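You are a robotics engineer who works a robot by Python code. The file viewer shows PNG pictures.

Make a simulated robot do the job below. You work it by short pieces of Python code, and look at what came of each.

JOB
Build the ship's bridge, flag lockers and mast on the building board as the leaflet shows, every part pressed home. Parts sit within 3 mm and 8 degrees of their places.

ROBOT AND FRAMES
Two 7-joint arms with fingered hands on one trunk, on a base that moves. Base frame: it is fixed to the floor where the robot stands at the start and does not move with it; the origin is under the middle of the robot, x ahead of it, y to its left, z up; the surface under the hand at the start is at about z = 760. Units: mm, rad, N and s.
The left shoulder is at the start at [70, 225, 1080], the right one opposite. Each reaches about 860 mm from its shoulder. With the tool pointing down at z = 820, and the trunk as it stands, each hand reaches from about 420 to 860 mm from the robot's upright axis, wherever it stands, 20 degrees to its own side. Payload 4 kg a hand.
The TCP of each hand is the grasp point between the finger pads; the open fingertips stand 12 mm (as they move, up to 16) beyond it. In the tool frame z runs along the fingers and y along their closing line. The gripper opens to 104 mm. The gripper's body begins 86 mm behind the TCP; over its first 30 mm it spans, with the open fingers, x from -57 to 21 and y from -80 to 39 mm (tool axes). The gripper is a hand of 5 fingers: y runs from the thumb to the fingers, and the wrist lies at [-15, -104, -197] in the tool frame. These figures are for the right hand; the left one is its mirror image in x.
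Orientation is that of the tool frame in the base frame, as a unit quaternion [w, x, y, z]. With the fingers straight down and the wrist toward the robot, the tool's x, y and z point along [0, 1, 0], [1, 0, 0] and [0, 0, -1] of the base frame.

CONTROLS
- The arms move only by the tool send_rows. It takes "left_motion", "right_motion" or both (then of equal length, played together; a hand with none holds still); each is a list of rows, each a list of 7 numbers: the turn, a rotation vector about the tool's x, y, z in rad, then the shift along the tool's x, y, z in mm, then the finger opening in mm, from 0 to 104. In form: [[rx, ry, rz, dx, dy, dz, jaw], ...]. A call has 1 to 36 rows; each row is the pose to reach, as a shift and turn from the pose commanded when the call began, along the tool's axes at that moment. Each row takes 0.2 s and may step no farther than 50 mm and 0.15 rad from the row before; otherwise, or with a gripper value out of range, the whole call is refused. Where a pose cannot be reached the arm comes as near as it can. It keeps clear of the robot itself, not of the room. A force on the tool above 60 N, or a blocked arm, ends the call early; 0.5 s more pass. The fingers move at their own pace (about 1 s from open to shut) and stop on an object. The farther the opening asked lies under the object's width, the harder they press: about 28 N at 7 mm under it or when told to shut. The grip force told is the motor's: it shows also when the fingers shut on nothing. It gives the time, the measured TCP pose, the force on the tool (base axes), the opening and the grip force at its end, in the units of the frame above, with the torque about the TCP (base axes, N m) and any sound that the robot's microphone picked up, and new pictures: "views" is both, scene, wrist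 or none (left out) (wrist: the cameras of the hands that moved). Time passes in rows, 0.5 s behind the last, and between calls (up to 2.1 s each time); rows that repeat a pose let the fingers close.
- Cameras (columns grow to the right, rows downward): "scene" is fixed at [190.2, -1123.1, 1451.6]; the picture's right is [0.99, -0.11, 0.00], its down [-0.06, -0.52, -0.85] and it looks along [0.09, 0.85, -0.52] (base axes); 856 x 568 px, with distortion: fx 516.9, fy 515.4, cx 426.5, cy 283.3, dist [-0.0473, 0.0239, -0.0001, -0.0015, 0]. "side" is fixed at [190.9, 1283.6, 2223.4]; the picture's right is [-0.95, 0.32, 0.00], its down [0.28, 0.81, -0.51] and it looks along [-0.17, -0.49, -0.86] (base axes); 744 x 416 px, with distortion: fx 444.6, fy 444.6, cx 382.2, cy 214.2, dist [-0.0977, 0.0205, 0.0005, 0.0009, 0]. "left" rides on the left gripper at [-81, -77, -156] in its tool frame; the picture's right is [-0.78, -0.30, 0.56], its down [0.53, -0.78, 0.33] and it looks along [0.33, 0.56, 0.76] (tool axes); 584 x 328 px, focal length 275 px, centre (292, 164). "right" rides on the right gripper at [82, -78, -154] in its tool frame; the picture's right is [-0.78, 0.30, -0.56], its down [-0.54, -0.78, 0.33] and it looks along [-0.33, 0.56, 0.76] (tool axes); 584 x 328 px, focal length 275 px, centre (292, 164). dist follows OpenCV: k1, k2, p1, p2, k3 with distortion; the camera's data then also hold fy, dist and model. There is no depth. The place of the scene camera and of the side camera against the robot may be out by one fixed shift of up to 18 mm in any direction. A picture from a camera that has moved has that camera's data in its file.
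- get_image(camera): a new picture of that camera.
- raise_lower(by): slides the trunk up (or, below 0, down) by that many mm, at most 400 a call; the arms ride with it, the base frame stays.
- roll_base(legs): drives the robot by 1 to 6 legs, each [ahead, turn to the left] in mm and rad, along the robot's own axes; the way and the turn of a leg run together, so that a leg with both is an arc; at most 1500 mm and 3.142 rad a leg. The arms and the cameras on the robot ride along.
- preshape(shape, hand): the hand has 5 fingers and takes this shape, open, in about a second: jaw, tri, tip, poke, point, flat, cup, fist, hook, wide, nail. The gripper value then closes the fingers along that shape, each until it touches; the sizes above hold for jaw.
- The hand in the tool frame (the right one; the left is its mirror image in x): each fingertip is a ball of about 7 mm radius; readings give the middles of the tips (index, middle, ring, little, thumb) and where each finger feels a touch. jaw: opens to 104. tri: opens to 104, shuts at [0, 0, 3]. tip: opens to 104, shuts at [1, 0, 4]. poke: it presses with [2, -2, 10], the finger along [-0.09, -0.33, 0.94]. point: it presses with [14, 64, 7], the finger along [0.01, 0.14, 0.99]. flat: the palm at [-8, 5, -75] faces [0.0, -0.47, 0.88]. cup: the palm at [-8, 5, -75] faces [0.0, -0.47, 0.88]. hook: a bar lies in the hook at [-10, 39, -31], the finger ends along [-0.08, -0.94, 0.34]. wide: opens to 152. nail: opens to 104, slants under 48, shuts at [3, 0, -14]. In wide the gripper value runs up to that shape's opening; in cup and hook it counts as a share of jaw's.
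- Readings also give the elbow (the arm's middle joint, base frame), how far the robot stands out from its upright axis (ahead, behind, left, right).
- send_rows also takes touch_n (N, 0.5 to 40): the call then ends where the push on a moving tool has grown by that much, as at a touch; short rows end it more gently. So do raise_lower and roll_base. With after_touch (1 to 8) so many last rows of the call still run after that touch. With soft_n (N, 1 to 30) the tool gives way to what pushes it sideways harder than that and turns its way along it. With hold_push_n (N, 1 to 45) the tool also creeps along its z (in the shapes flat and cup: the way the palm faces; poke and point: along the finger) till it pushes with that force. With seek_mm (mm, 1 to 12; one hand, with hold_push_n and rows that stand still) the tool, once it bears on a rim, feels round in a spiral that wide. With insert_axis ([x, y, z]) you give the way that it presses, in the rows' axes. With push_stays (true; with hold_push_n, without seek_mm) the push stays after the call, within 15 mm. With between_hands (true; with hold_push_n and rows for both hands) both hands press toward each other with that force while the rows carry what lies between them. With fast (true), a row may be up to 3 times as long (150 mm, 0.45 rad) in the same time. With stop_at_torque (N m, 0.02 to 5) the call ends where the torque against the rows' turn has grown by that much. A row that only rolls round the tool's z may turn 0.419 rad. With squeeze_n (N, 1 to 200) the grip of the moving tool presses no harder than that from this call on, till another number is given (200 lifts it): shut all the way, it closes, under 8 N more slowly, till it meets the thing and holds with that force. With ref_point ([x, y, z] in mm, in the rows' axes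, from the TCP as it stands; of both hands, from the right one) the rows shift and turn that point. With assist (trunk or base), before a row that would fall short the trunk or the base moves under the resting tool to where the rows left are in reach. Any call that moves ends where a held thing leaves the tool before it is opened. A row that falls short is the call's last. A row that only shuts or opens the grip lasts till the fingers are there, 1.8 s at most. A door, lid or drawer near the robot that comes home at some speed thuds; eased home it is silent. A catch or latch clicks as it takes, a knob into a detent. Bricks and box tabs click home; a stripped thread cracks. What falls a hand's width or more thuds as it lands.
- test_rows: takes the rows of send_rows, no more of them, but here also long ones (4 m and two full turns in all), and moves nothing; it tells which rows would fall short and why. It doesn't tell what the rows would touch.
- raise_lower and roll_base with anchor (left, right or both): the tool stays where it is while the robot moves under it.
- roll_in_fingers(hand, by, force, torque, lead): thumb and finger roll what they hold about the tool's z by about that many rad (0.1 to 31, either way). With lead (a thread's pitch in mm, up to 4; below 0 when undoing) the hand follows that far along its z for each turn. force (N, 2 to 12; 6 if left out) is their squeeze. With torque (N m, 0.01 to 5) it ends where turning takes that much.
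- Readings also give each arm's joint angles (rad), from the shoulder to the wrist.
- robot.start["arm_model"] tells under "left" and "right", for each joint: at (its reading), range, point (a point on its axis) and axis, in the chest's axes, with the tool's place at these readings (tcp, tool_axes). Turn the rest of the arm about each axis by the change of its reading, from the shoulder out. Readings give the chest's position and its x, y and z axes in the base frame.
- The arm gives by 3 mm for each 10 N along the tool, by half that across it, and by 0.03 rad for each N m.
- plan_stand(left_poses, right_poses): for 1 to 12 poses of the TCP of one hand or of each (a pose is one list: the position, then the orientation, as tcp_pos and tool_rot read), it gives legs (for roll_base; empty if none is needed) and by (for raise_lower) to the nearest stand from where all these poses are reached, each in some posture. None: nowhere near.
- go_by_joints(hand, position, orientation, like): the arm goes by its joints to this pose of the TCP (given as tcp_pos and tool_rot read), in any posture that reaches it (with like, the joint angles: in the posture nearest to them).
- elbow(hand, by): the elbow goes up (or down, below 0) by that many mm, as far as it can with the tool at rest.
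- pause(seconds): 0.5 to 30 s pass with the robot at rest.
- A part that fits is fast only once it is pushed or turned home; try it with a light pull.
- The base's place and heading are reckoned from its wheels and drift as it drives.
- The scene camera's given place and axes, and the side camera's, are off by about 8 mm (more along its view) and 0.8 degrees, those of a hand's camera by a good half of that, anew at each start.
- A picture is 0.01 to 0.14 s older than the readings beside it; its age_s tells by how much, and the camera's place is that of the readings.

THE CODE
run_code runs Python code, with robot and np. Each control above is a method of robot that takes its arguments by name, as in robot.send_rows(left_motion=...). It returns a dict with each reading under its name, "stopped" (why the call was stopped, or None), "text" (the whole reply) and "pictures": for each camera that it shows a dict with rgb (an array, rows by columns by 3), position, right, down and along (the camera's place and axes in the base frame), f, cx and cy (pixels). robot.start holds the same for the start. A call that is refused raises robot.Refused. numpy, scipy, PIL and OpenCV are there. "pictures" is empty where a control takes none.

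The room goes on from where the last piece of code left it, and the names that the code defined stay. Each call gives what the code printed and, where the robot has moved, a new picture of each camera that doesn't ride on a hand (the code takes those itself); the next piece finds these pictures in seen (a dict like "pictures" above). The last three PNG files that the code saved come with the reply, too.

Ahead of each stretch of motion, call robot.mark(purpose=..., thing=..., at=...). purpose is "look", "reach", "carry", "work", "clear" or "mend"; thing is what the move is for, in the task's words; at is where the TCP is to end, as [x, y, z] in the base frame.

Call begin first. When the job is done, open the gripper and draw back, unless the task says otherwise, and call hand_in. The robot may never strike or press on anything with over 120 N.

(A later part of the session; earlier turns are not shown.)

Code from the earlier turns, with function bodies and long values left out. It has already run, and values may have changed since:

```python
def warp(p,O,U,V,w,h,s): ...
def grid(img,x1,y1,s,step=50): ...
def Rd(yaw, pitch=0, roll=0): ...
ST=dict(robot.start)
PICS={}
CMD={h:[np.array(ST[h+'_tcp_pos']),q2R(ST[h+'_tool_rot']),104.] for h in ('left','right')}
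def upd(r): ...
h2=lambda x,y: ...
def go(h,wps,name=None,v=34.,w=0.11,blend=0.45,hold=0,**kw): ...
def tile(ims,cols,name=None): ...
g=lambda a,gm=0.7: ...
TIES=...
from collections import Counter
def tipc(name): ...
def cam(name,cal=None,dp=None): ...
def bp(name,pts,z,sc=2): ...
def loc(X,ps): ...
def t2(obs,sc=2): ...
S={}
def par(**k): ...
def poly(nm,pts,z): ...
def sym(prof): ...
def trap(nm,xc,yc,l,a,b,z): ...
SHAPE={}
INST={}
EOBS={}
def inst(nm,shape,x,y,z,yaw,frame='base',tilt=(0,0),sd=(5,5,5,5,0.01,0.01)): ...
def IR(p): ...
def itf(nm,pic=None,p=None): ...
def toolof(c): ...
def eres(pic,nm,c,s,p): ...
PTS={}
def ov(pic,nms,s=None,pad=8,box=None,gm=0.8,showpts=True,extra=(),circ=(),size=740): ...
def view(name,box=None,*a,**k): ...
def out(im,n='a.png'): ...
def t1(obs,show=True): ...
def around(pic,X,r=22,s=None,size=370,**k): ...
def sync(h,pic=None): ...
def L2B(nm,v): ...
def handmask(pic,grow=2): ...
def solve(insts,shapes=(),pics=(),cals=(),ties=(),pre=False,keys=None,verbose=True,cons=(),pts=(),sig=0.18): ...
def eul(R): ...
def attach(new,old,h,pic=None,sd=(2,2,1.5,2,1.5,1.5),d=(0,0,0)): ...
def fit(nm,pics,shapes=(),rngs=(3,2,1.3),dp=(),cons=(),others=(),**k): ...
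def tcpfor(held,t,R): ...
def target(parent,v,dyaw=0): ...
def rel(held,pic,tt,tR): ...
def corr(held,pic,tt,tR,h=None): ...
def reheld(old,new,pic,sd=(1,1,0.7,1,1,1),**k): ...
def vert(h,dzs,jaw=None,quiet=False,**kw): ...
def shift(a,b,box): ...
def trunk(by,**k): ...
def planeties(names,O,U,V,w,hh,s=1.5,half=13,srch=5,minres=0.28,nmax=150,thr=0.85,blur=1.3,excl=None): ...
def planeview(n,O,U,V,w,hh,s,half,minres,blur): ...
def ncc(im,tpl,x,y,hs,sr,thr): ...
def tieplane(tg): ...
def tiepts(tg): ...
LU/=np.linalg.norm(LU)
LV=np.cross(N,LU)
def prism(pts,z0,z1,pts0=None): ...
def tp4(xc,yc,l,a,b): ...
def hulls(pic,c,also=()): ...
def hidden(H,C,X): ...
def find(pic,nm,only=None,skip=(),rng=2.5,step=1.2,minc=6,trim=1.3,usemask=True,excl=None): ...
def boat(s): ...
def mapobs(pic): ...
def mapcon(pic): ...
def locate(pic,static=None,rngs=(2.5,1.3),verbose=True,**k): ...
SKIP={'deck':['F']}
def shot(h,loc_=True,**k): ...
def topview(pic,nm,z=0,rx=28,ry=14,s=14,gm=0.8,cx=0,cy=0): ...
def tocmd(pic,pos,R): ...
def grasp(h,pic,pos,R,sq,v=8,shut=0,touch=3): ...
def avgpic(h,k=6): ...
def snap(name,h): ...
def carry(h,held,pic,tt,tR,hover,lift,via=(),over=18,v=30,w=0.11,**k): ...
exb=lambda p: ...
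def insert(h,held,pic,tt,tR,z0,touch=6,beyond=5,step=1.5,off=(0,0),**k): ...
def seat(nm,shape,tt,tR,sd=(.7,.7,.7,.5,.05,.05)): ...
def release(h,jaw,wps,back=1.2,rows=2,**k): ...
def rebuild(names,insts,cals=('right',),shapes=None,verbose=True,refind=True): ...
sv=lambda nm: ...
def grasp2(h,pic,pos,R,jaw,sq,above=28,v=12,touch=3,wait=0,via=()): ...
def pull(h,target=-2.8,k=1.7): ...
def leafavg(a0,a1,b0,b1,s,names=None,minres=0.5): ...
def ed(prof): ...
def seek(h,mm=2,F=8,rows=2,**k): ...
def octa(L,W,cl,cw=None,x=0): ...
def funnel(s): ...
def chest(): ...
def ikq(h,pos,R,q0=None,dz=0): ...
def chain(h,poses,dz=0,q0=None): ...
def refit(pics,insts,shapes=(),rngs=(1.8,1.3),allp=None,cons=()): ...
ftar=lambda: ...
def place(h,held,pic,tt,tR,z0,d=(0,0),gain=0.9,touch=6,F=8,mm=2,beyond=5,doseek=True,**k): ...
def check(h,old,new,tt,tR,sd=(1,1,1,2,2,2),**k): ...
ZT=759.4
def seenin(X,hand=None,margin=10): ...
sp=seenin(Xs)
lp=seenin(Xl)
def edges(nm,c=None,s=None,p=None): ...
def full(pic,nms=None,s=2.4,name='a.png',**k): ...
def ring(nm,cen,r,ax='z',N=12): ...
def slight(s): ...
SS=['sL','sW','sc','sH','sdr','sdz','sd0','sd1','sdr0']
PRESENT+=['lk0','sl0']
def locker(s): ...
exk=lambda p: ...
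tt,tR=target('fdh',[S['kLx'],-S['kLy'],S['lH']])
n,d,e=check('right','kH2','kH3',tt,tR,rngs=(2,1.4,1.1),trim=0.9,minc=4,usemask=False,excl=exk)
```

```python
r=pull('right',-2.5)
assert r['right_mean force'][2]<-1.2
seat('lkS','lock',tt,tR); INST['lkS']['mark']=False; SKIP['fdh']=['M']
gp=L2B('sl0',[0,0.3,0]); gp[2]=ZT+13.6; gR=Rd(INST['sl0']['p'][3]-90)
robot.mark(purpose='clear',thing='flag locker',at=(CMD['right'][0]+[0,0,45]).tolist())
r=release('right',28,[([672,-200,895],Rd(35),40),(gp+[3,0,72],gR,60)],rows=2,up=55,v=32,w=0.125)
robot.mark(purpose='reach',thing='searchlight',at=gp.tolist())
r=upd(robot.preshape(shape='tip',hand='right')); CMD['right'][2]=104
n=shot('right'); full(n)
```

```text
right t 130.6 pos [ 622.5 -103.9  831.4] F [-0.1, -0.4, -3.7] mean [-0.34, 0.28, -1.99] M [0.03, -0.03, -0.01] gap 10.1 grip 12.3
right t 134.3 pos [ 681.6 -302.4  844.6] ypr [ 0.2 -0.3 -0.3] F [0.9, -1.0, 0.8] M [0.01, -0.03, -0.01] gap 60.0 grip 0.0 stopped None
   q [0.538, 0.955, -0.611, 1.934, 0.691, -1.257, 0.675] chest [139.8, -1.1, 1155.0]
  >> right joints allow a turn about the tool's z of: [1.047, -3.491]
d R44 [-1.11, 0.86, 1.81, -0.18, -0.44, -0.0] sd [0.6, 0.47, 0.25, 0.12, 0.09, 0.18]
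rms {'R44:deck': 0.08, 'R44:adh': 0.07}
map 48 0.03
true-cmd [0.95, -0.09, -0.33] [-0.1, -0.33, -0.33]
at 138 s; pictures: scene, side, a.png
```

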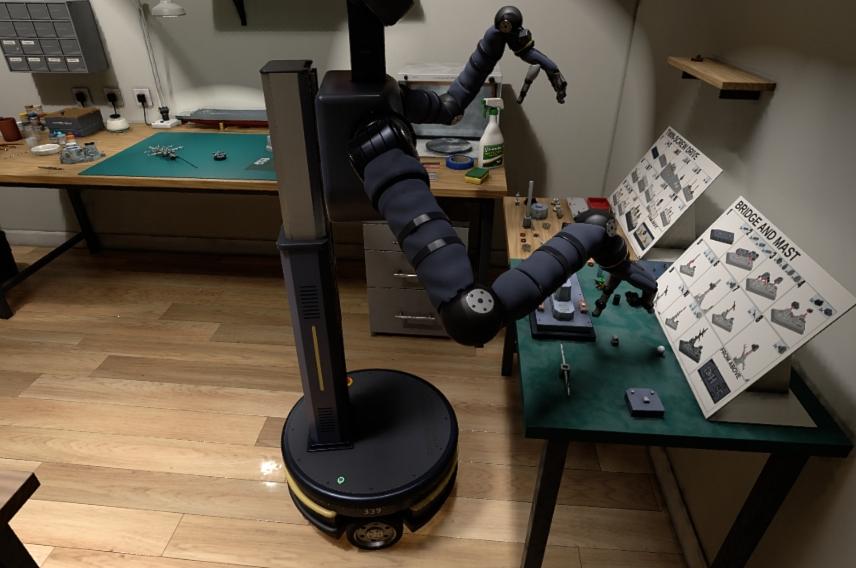

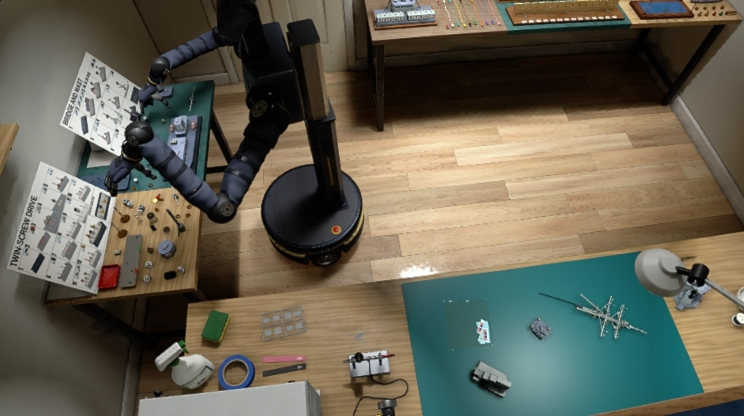

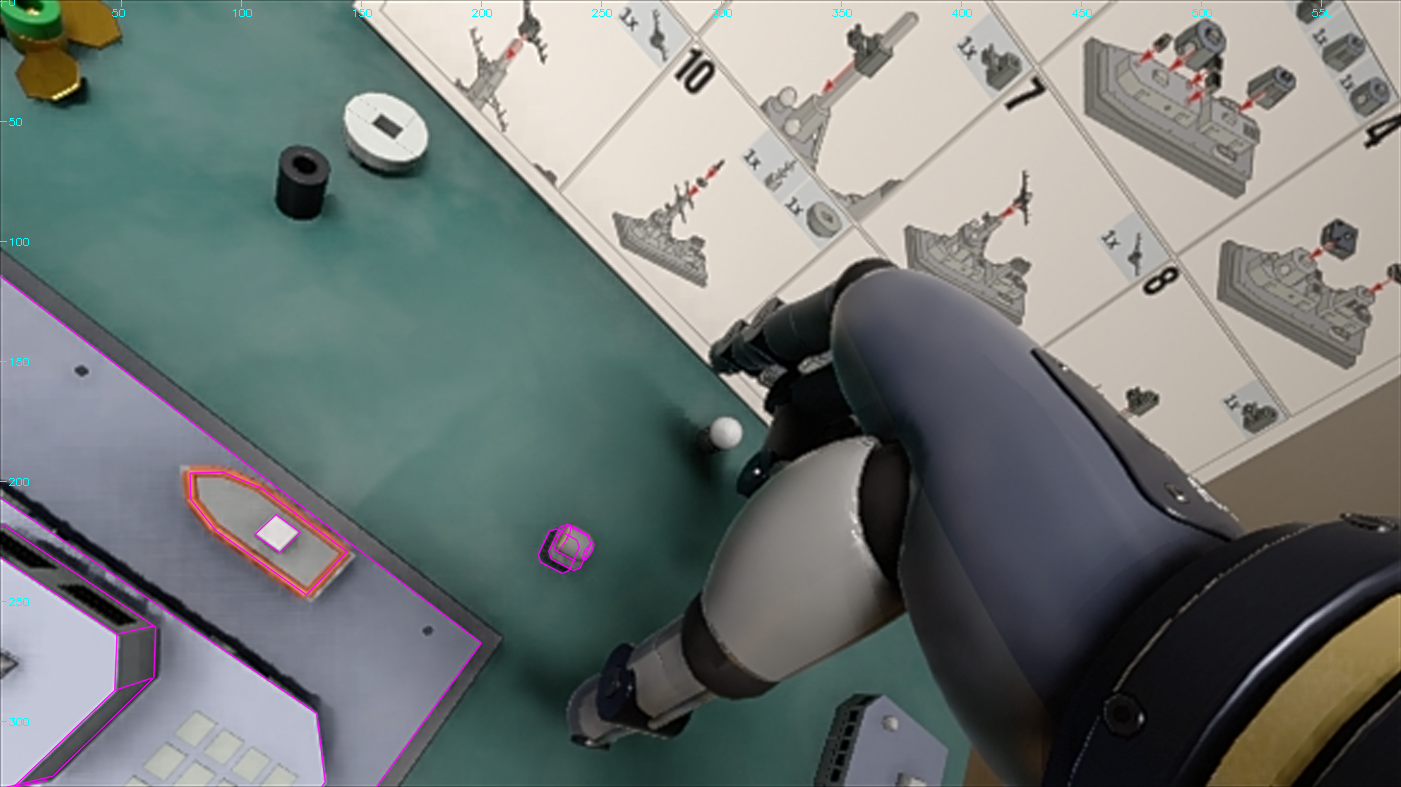

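```python
fit('sl0',sp[:5]+[n],SS,rngs=(1.3,1.1),trim=0.7,cons=[lambda s,ps,c:(ps['sl0'][2]-s['sH']-ZT)/0.2])
gp=L2B('sl0',[-0.5,1.0,0]); gp[2]=ZT+13.7; gR=Rd(INST['sl0']['p'][3]-90)
sync('right',n)
go('right',[(gp+[0,0,45],gR,34),(gp+[0,0,20],gR,24)],v=20)
n=shot('right',verbose=False); print(toolof(cam(n))[0]-CMD['right'][0],ST['right_fingertips'])
grasp2('right',n,gp,gR,24,6,above=10,v=7,touch=2.5,wait=3)
PRESENT.remove('sl0')
n=shot('right'); attach('sH','sl0','right',n,sd=(2,2,.5,6,3,3)); fit('sH',[n],rngs=(2.5,1.5,1.2),trim=0.7,minc=4,usemask=False); t,R=itf('sH',cam(n)); print(t,eul(R))
out(ov(n,['sH'],pad=15,gm=0.5))
```

```text
i sl0 [677.58, -301.85, 770.08, 90.11, 0.0, -0.0] sd [0.02, 0.03, 0.07, 0.23, 0.01, 0.01]
sL=13.8(0.1) sW=14.1(0.1) sc=2.1(0.1) sH=10.5(0.1) sdr=5.0(0.0) sdz=6.5(0.1) sd0=-5.2(0.0) sd1=6.0(0.0) sdr0=3.5(0.0) 
rms {'R37:sl0': 0.17, 'R36:sl0': 0.2, 'R31:sl0': 0.13, 'R5:sl0': 0.21, 'R6:sl0': 0.16, 'R44:sl0': 0.22}
right t 142.3 pos [ 676.7 -302.5  792.8] ypr [-0.2  0.2  0.2] F [-0.4, -1.0, 0.0] M [-0.01, -0.02, -0.02] gap 23.9 grip 0.0 stopped None
   q [0.433, 0.934, -0.632, 1.885, 0.595, -1.131, 0.702] chest [139.8, -1.1, 1155.0]
  >> right joints allow a turn about the tool's z of: [1.222, -3.491]
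[-0.5  0.3 -0.8] [[0.0, 18.1, 4.5], [-8.7, -3.9, -48.2], [-25.0, -7.1, -55.6], [-36.0, -8.1, -61.6], [0.0, -20.9, 3.0]]
right t 145.9 pos [ 675.9 -303.6  773.4] ypr [-0.   0.2  0.2] F [-0.8, -0.9, -0.5] M [-0.02, 0.01, -0.01] gap 10.2 grip 5.9 stopped None
   q [0.41, 0.916, -0.642, 1.848, 0.571, -1.086, 0.695] chest [139.7, -1.2, 1155.0]
  >> right joints allow a turn about the tool's z of: [1.396, -3.316]
tips [[0.7, 10.5, 4.2], [-8.2, -3.0, -56.9], [-25.7, -5.2, -64.3], [-36.6, -6.7, -70.7], [0.0, -13.6, 3.0]] touch [[0.4, 6.7, 4.2], None, None, None, [0.8, -7.7, 2.9]]
d R46 [-0.87, -0.76, -0.09, 0.76, 0.37, 0.14] sd [0.56, 0.44, 0.29, 0.07, 0.07, 0.15]
rms {'R46:deck': 0.07, 'R46:adh': 0.07}
map 33 0.05
true-cmd [-0.09, -0.61, -0.24] [-0.26, 0.41, 0.29]
i sH [0.32, 1.21, -4.61, 94.48, 0.8, 0.94] sd [0.19, 0.18, 0.42, 0.44, 0.27, 0.35]
rms {'R46:sH': 0.23}
[ 677.3 -302.   769.1] [94.5  0.7  0.7]
at 146 s; pictures: scene, side, a.png
```

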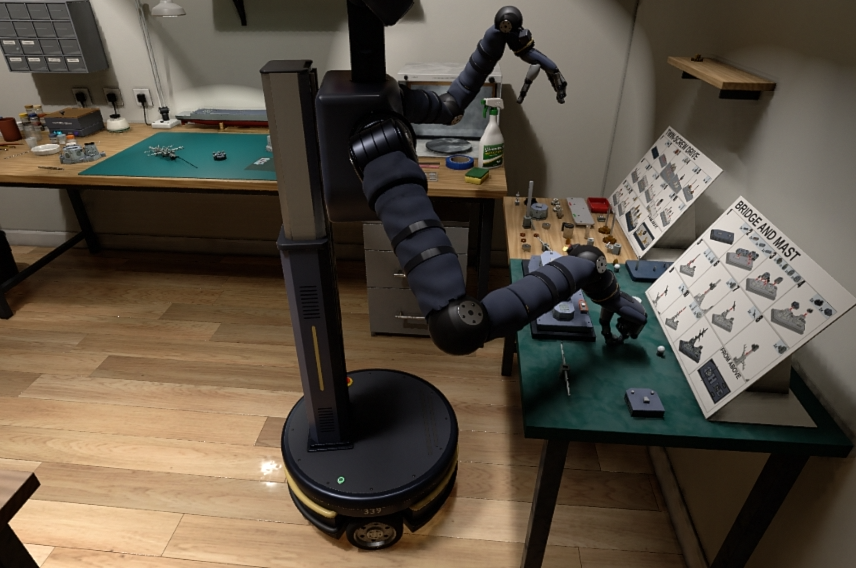

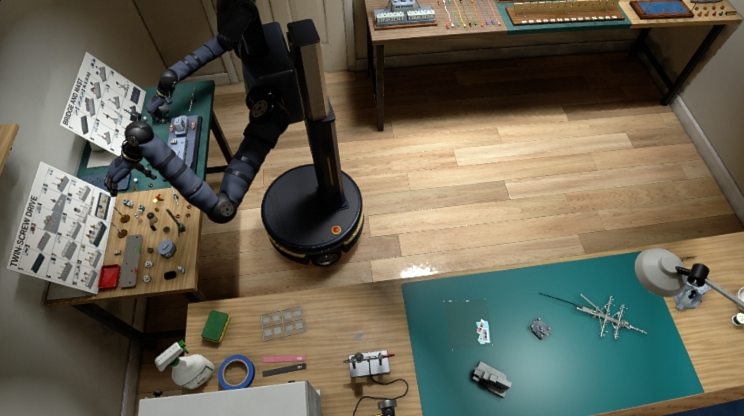

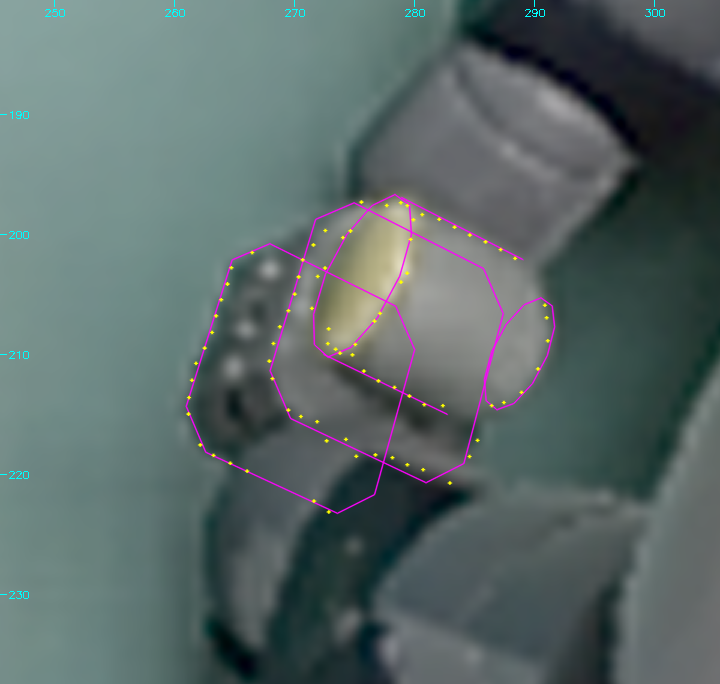

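```python
exs=lambda p:(p[:,1]>217.5)&(p[:,0]>265)
attach('sH','sl0','right',n,sd=(2,2,.12,6,2,2)); fit('sH',[n],rngs=(2,1.5,1.2),trim=0.7,minc=4,usemask=False,excl=exs)
sync('right',n)
tt,tR=target('fdh',[S['kCx'],0,S['sH']])
robot.mark(purpose='carry',thing='searchlight',at=tcpfor('sH',tt,tR)[0].tolist())
PRESENT.append('sH')
carry('right','sH',n,tt,tR,9,860,via=[([665,-130,880],None)],over=28,v=28)
n=shot('right')
reheld('sH','sH2',n,sd=(1,1,.15,3,3,3),rngs=(2,1.4,1.1),trim=0.7,minc=4,usemask=False,excl=exs); d,e=rel('sH2',n,tt,tR)
tile([ov(n,['sH2'],pad=15,gm=0.5),ov(n,['sH2','fdh'],box=(190,110,410,328),gm=0.6,showpts=False)],2,'a.png')
```

```text
i sH [-0.12, 1.64, -3.68, 94.46, 1.02, 0.53] sd [0.07, 0.06, 0.12, 0.47, 0.26, 0.38]
rms {'R46:sH': 0.23}
right t 149.7 pos [628.    1.7 840. ] ypr [-15.3   0.1   0.9] F [-0.8, 0.2, -0.1] M [0.02, 0.03, 0.0] gap 8.7 grip 6.4 stopped None
   q [0.771, 0.176, -1.115, 1.878, 0.143, -1.909, 1.36] chest [139.0, 0.4, 1155.7]
  >> right joints allow a turn about the tool's z of: [0.175, -4.363]
tips [[0.7, 10.5, 4.2], [-8.0, -1.8, -59.1], [-25.3, -4.1, -65.6], [-37.4, -6.2, -69.9], [1.4, -12.4, 2.9]] touch [[1.1, 6.9, 4.2], None, None, None, [0.5, -6.9, 3.1]]
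d R47 [-0.46, -0.35, 0.49, -0.53, 0.83, 0.07] sd [0.38, 0.29, 0.26, 0.09, 0.07, 0.11]
rms {'R47:deck': 0.06, 'R47:fdh': 0.08}
map 89 0.03
true-cmd [-0.94, 0.38, -0.45] [0.39, -0.23, -0.22]
i sH2 [0.27, 2.08, -3.76, 92.73, 0.9, 1.36] sd [0.08, 0.07, 0.15, 0.52, 0.26, 0.41]
rms {'R47:sH2': 0.27}
part - target (target axes): [0.59, 0.62, 8.47] yaw,pitch,roll [-1.35, 0.07, 1.1]
at 150 s; pictures: scene, side, a.png
```

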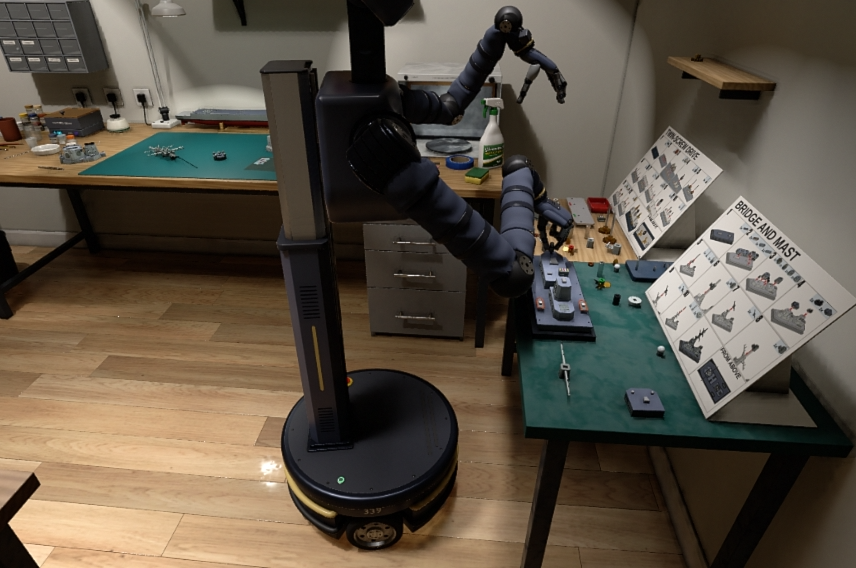

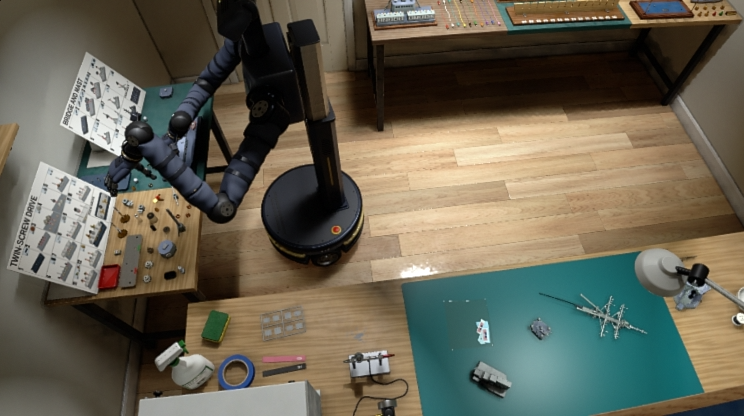

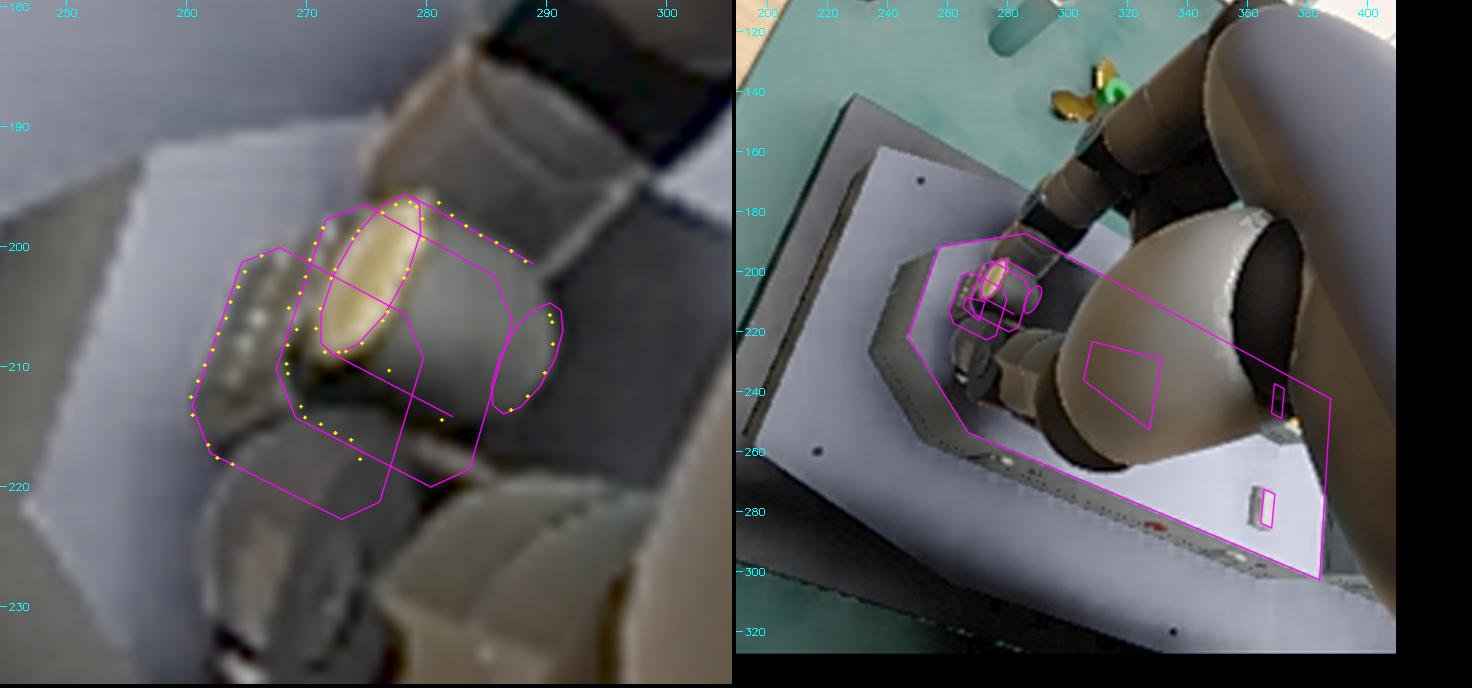

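```python
robot.mark(purpose='work',thing='searchlight',at=tcpfor('sH2',tt,tR)[0].tolist())
r=place('right','sH2',n,tt,tR,5.8,d,gain=0.85,touch=4.5,beyond=4,doseek=False); print(r.get('right_touch'))
n,d,e=check('right','sH2','sH3',tt,tR,sd=(1,1,.4,3,3,3),rngs=(2,1.4,1.1),trim=0.7,minc=4,usemask=False,excl=exs)
```

```text
STOPPED: stopped in row 8 (right hand): the force on the tool changed by as much as was asked; the commanded pose now lies on the row's line, as far along as the tool got
right t 152.1 pos [627.8   2.1 831.5] ypr [-14.4   1.1   1. ] F [-0.7, -1.2, 1.7] M [0.0, -0.05, -0.02] gap 10.9 grip 5.6 stopped stopped in row 8 (right hand): the force on the tool changed by as much as was asked; the commanded pose now lies on the row's line, as far along as the tool got
   q [0.756, 0.188, -1.133, 1.876, 0.12, -1.871, 1.358] chest [138.7, 0.4, 1155.6]
  >> right joints allow a turn about the tool's z of: [0.175, -4.363]
  >> heard: snap
  >> stopped in row 8 (right hand): the force on the tool changed by as much as was asked; the commanded pose now lies on the row's line, as far along as the tool got
by the readings the part is -0.0 above its seat
[[0.5, 6.7, 3.8], None, None, None, [-0.1, -6.8, 2.7]]
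i sH3 [0.78, 1.26, -3.89, 92.06, 1.36, 1.11] sd [0.17, 0.15, 0.35, 0.55, 0.26, 0.44]
rms {'R48:sH3': 0.28}
part - target (target axes): [-0.11, -0.51, -0.55] yaw,pitch,roll [-1.04, 0.41, -0.17]
at 152 s; pictures: scene, side
```

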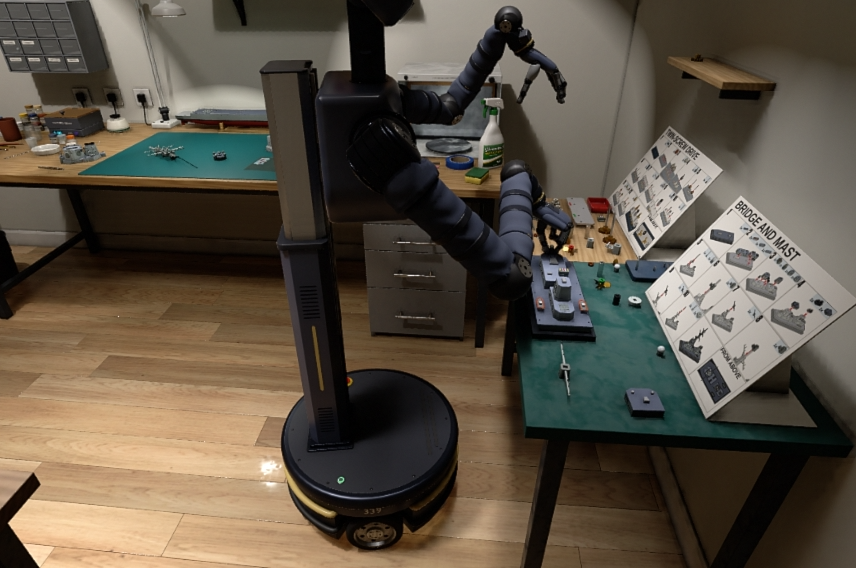

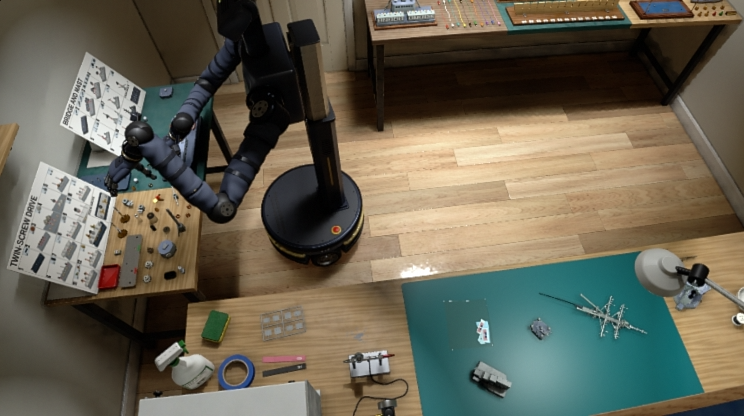

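```python
r=pull('right',-2.3)
for k in('L0','L2','L3'): PICS[k]['present']=['deck']; PICS[k]['skip']={'deck':['F','b']}
PICS['L3']['present']=['deck','fdh']
im=[view(k,(292,0,584,328),4 if 0 else 2.5) for k in('L0','L2','L3')]
out(view('L3',None,2.4,circ=tipc('L3')))
out(view('R42',(200,0,584,200),3.8),'b.png'); out(view('R14',(0,0,300,200),4.8),'c.png')
```

```text
right t 152.9 pos [627.8   3.2 831.7] F [-0.2, 1.5, -1.3] mean [0.46, 0.86, -1.79] M [0.02, 0.01, 0.02] gap 10.6 grip 6.0
at 153 s; pictures: scene, side, a.png, b.png, c.png
```

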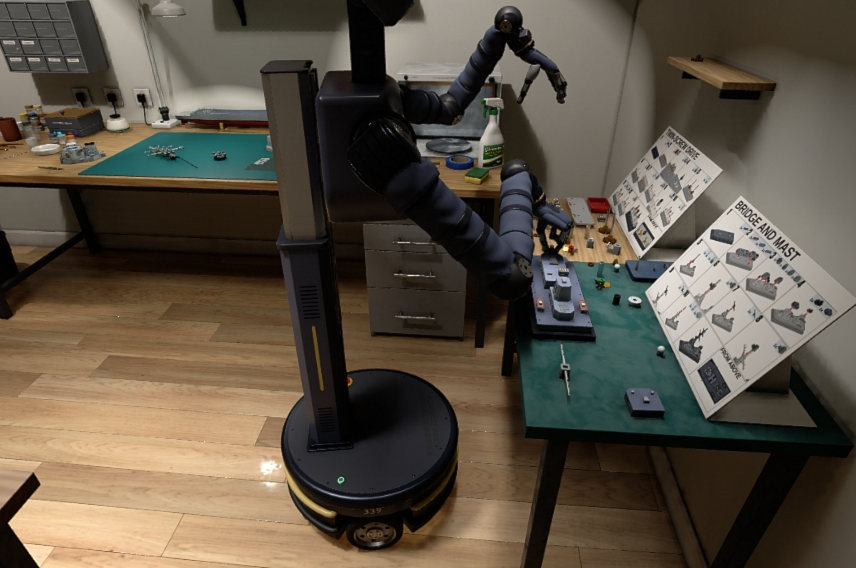

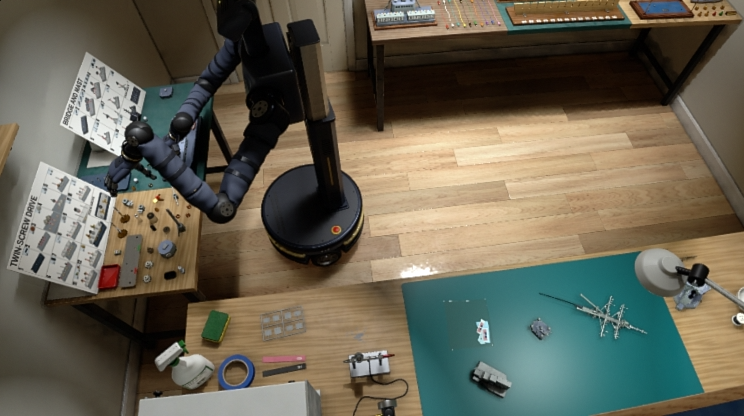

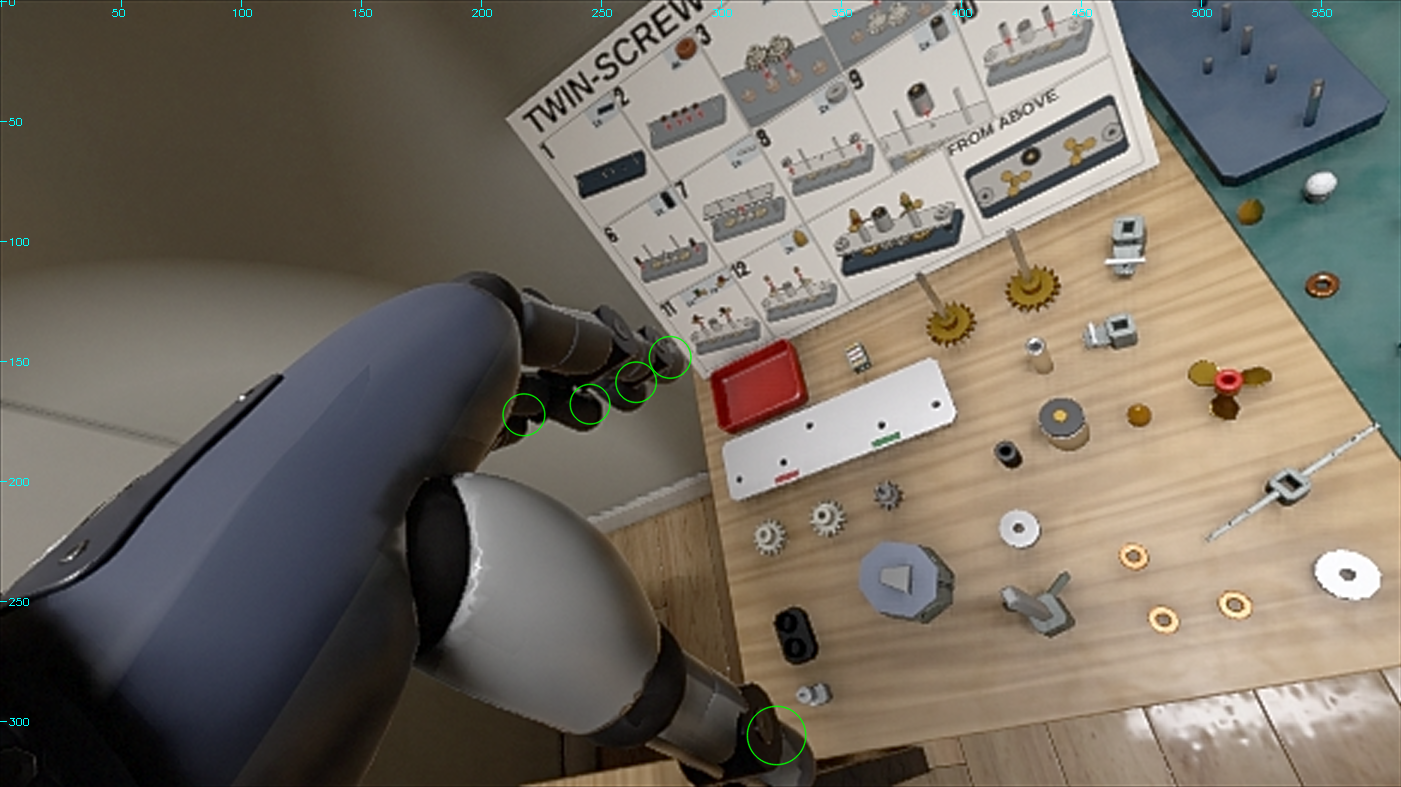

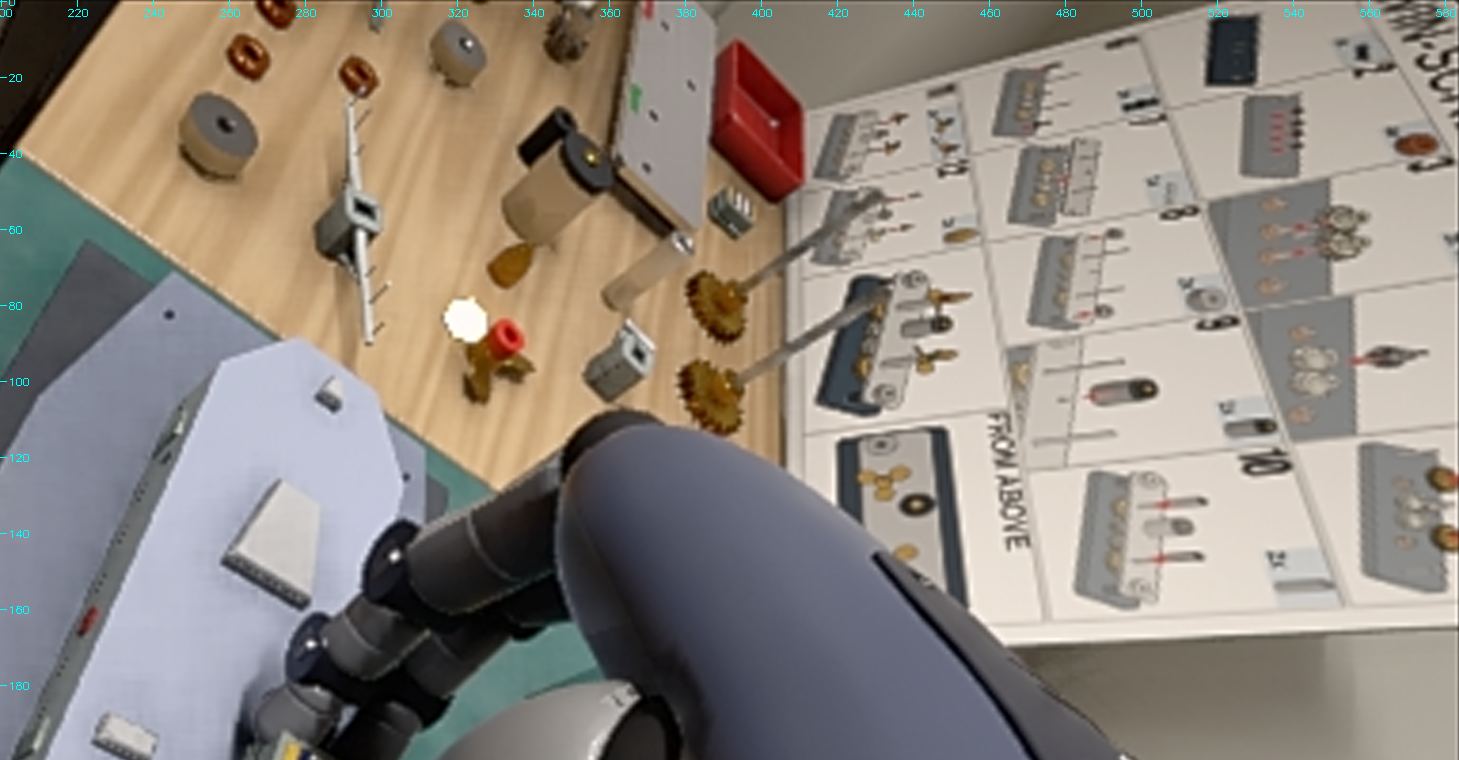

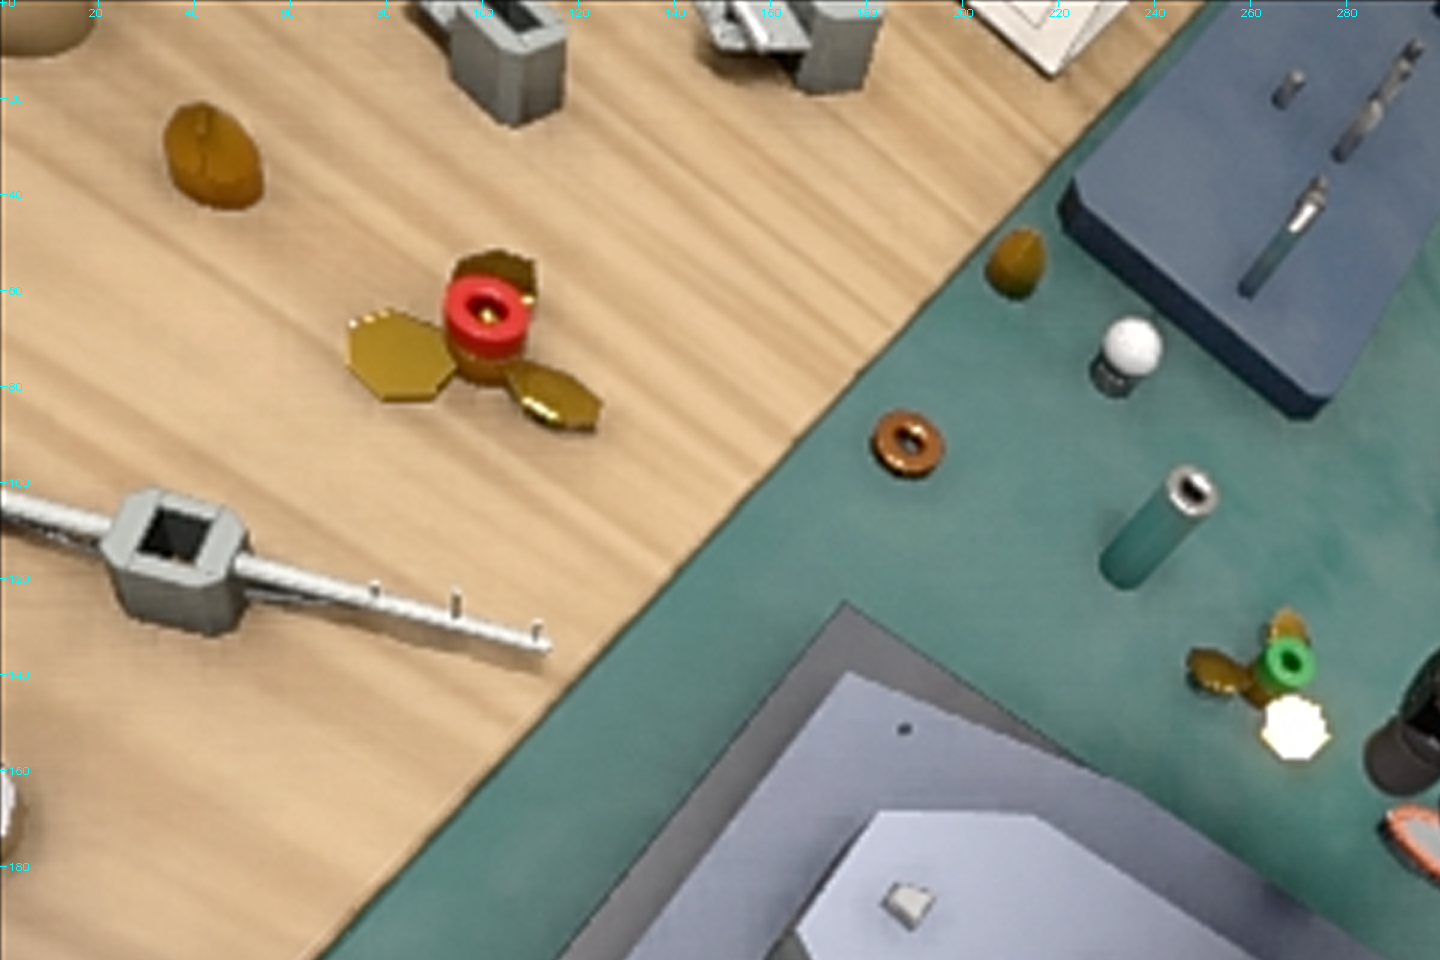

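```python
BR2=t1({'R14':(218.5,15.3),'R6':h2(753,149),'R1':h2(172,239),'R2':h2(44,312)}); TR2=t1({'R6':h2(1153,85),'R7b':(596,31)}) if 0 else None
s24=lambda x,y:((x+.5)/2.4-.5,(y+.5)/2.4-.5)
PTS.update({'br2':{'R14':(218.5,15.3),'R6':h2(753,149),'R1':h2(172,239),'R2':h2(44,312),'L3':s24(1159,164),'L2':h2(964,80)},
 'yardhole':{'R14':(35.8,111),'R0':h2(166,146),'R42':(295.8,54.5),'L3':s24(1289,483),'L2':h2(1091,377),'L0':h2(938,217)},
 'redhub':{'R14':(100.7,63.3),'R0':h2(243,106),'L3':s24(1229,379),'L2':h2(1031,278),'L0':h2(899,148)},
 'rad2':{'R14':(235.2,71.5),'R0':h2(409,140),'R1':h2(161,292),'L3':s24(1322,184),'L2':h2(1119,90)},
 'washer':{'R14':(188.7,91.5),'R0':h2(342,154),'R1':h2(59,317),'L3':s24(1322,284),'L2':h2(1121,186),'L0':h2(974,72)},
 'drum':{'R42':(355.5,41.2),'L3':s24(1060,415),'L2':h2(869,314.5),'L0':h2(775,186)},
 'disc1':{'R42':(259.2,32.5),'R0':h2(102,183),'L3':s24(1347,574),'L2':h2(1149,464),'L0':h2(974.5,277)}})
for k in PTS: PTS[k]={a:np.array(b,float) for a,b in PTS[k].items()}
LN_=['L0','L2','L3']
solve([],pics=LN_,cals=['left'],keys=[],pts=list(PTS),verbose=2)
for k in PTS: print(k,end=' '); t1(PTS[k])
BR2=t1(PTS['br2'],False); BL2=t1({'L3':s24(709,380),'L0':h2(517,205),'L2':h2(556,287)}); TL2=t1({'L3':s24(506,119),'L2':h2(355,45)})
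U2=LU.copy(); V2=LV.copy()
out(warp(cam('L3'),BR2-U2*440+V2*320,U2,-V2,450,330,2.0)); out(warp(cam('R42'),BR2-U2*440+V2*320,U2,-V2,450,330,2.0),'b.png')
```

```text
[894.3  39.3 765.8] err 0.88
d L0 [-0.05, -0.12, -0.3, -0.1, -0.01, 0.11] sd [0.82, 0.8, 0.84, 0.5, 0.49, 0.56]
d L2 [-0.15, 0.15, 0.26, 0.54, -0.2, -0.21] sd [0.79, 0.8, 0.81, 0.47, 0.47, 0.53]
d L3 [0.22, -0.0, -0.01, -0.35, 0.16, 0.03] sd [0.8, 0.79, 0.81, 0.5, 0.49, 0.54]
c left [1.29, 1.53, -3.94, 2.91, -4.69, 5.86, -0.01] sd [3.36, 4.55, 2.82, 2.03, 1.88, 1.76, 0.3]
rms {}
br2 [895.3  40.2 764.9] err 0.91
yardhole [657.3 126.7 778.2] err 1.51
redhub [726.7 111.5 777.7] err 0.61
rad2 [810.3  -6.4 774. ] err 0.42
washer [756.1  32.7 763.1] err 0.39
drum [751.  204.  799.6] err 0.54
disc1 [605.5 135.2 772.6] err 0.07
[949.3 434.4 796.9] err 2.6
[1119.5  421.6 1027.7] err 0.04
at 153 s; pictures: a.png, b.png
```

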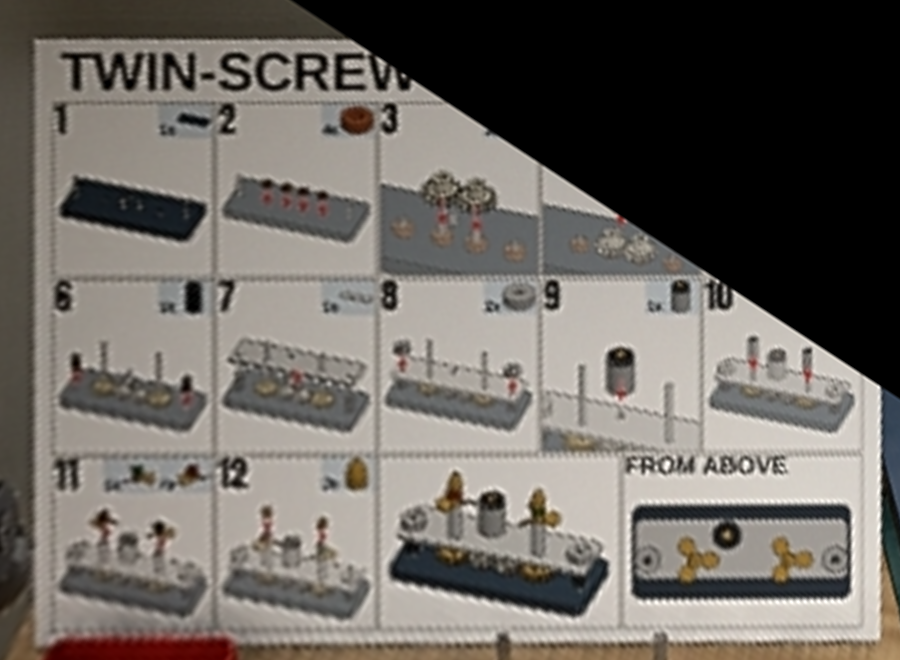

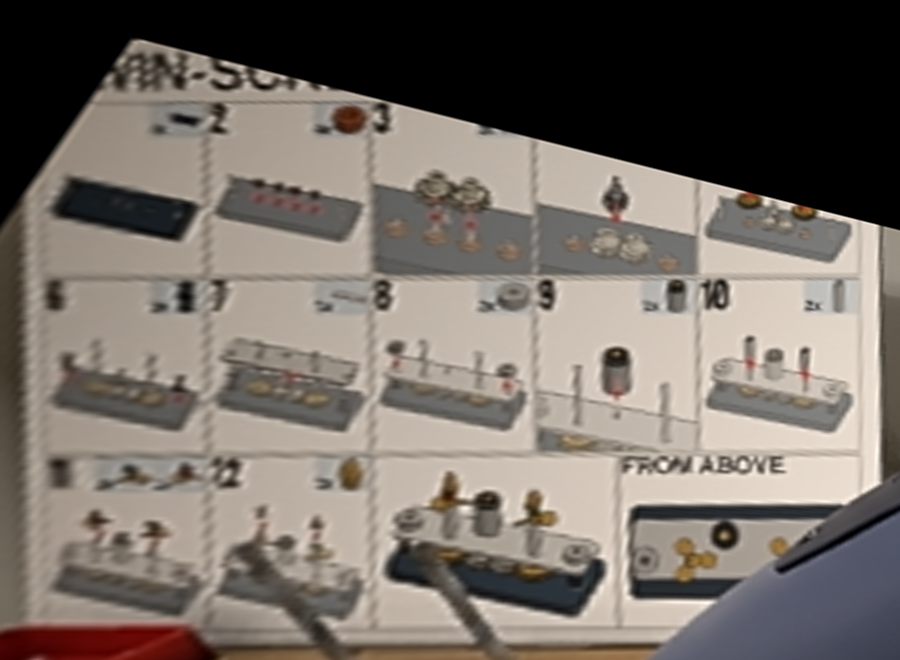

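```python
L2N=['L0','L2','L3','R1','R2','R42','R6','R7b']
def leaf2(names):
    T,M=planeties(names,BR2-U2*425+V2*305,U2,-V2,428,305,srch=7,minres=0.22); old=TIES.get('leaf2',{})
    TIES['leaf2']=dict(T=T,O=BR2-U2*210+V2*150,U=U2.copy(),V=V2.copy(),p=old.get('p',np.zeros(3)),**M); print(len(T),Counter(n for t in T for n in t))
for it in range(2):
    leaf2(L2N)
    find('L0','deck',rng=2.5)
    solve([],pics=LN_+['R42'],cals=['left'],ties=['leaf2'],keys=[k for k in EOBS if k[0] in('L0','R42') and INST[k[1]]['frame']=='base'],pts=list(PTS),verbose=2*it)
tiepts(TIES['leaf2'])
Xl2=t1({'L3':s24(857,354),'L2':h2(684,264),'L0':h2(635,172),'R42':(393,53)})
Xtw=t1({'L3':s24(896,577),'L2':h2(714,470),'L0':h2(648,323),'R36':(434,81)})
Xcap=t1({'L3':s24(795,636),'L2':h2(622,526),'L0':h2(577,386)})
Xm=t1({'L3':s24(1012,596),'L2':h2(812,481),'L0':h2(698,274)})
Xtop=t1({'L3':s24(803,692),'L0':h2(574,420)})
Xp=t1({'L3':s24(1012,231),'L2':h2(822,140),'L0':h2(735,36)}); Xp2=t1({'L3':s24(921,275),'L2':h2(736,184),'L0':h2(667,84)})
tile([around(p_,Xl2,28,gm=0.7) for p_ in ['L0','L2','L3','R42']]+[around(p_,Xtw-[0,0,15],48,gm=0.7) for p_ in ['L0','L2','L3','R36']]+[around(p_,Xcap,30,gm=0.4) for p_ in ['L0','L2','L3']],4,'a.png')
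out(grid(g(warp(cam('L3'),[1000,520,762],[0,-1,0],[-1,0,0],520,420,2.6),0.8),1000,520,2.6),'b.png')
```

```text
165 Counter({'L3': 144, 'R42': 141, 'L2': 112, 'L0': 71, 'R1': 67, 'R6': 53, 'R7b': 38, 'R2': 26})
165 Counter({'L3': 144, 'R42': 140, 'L2': 110, 'L0': 70, 'R1': 61, 'R6': 53, 'R7b': 39, 'R2': 26})
d L0 [-0.16, -0.42, -0.61, -0.11, 0.08, -0.26] sd [0.7, 0.7, 0.63, 0.42, 0.45, 0.45]
d L2 [-0.07, 0.53, 0.05, 0.42, -0.56, 0.07] sd [0.7, 0.68, 0.6, 0.4, 0.43, 0.41]
d L3 [0.22, -0.18, 0.51, -0.21, 0.48, 0.11] sd [0.69, 0.68, 0.6, 0.43, 0.44, 0.42]
d R42 [0.37, 1.52, -0.19, 1.35, -0.22, 0.24] sd [0.36, 0.18, 0.23, 0.05, 0.07, 0.09]
c left [-0.73, -5.53, -3.71, 1.1, -3.41, 8.16, 0.07] sd [1.15, 1.29, 0.96, 0.81, 0.7, 0.57, 0.28]
t leaf2 [7.31, -1.0, 2.9] sd [0.61, 0.66, 0.11]
rms {'R42:deck': 0.04, 'R42:fdh': 0.08, 'R42:adh': 0.07, 'L0:deck': 0.01}
[893.1 302.9 773.6] err 1.26
[709.5 356.9 792. ] err 0.95
[709.2 458.5 767.9] err 0.48
[647.  280.4 906.2] err 0.82
[664.9 458.9 793.2] err 0.42
[853.9 162.9 862.6] err 1.02
[870.8 226.  856.1] err 0.52
at 153 s; pictures: a.png, b.png
```

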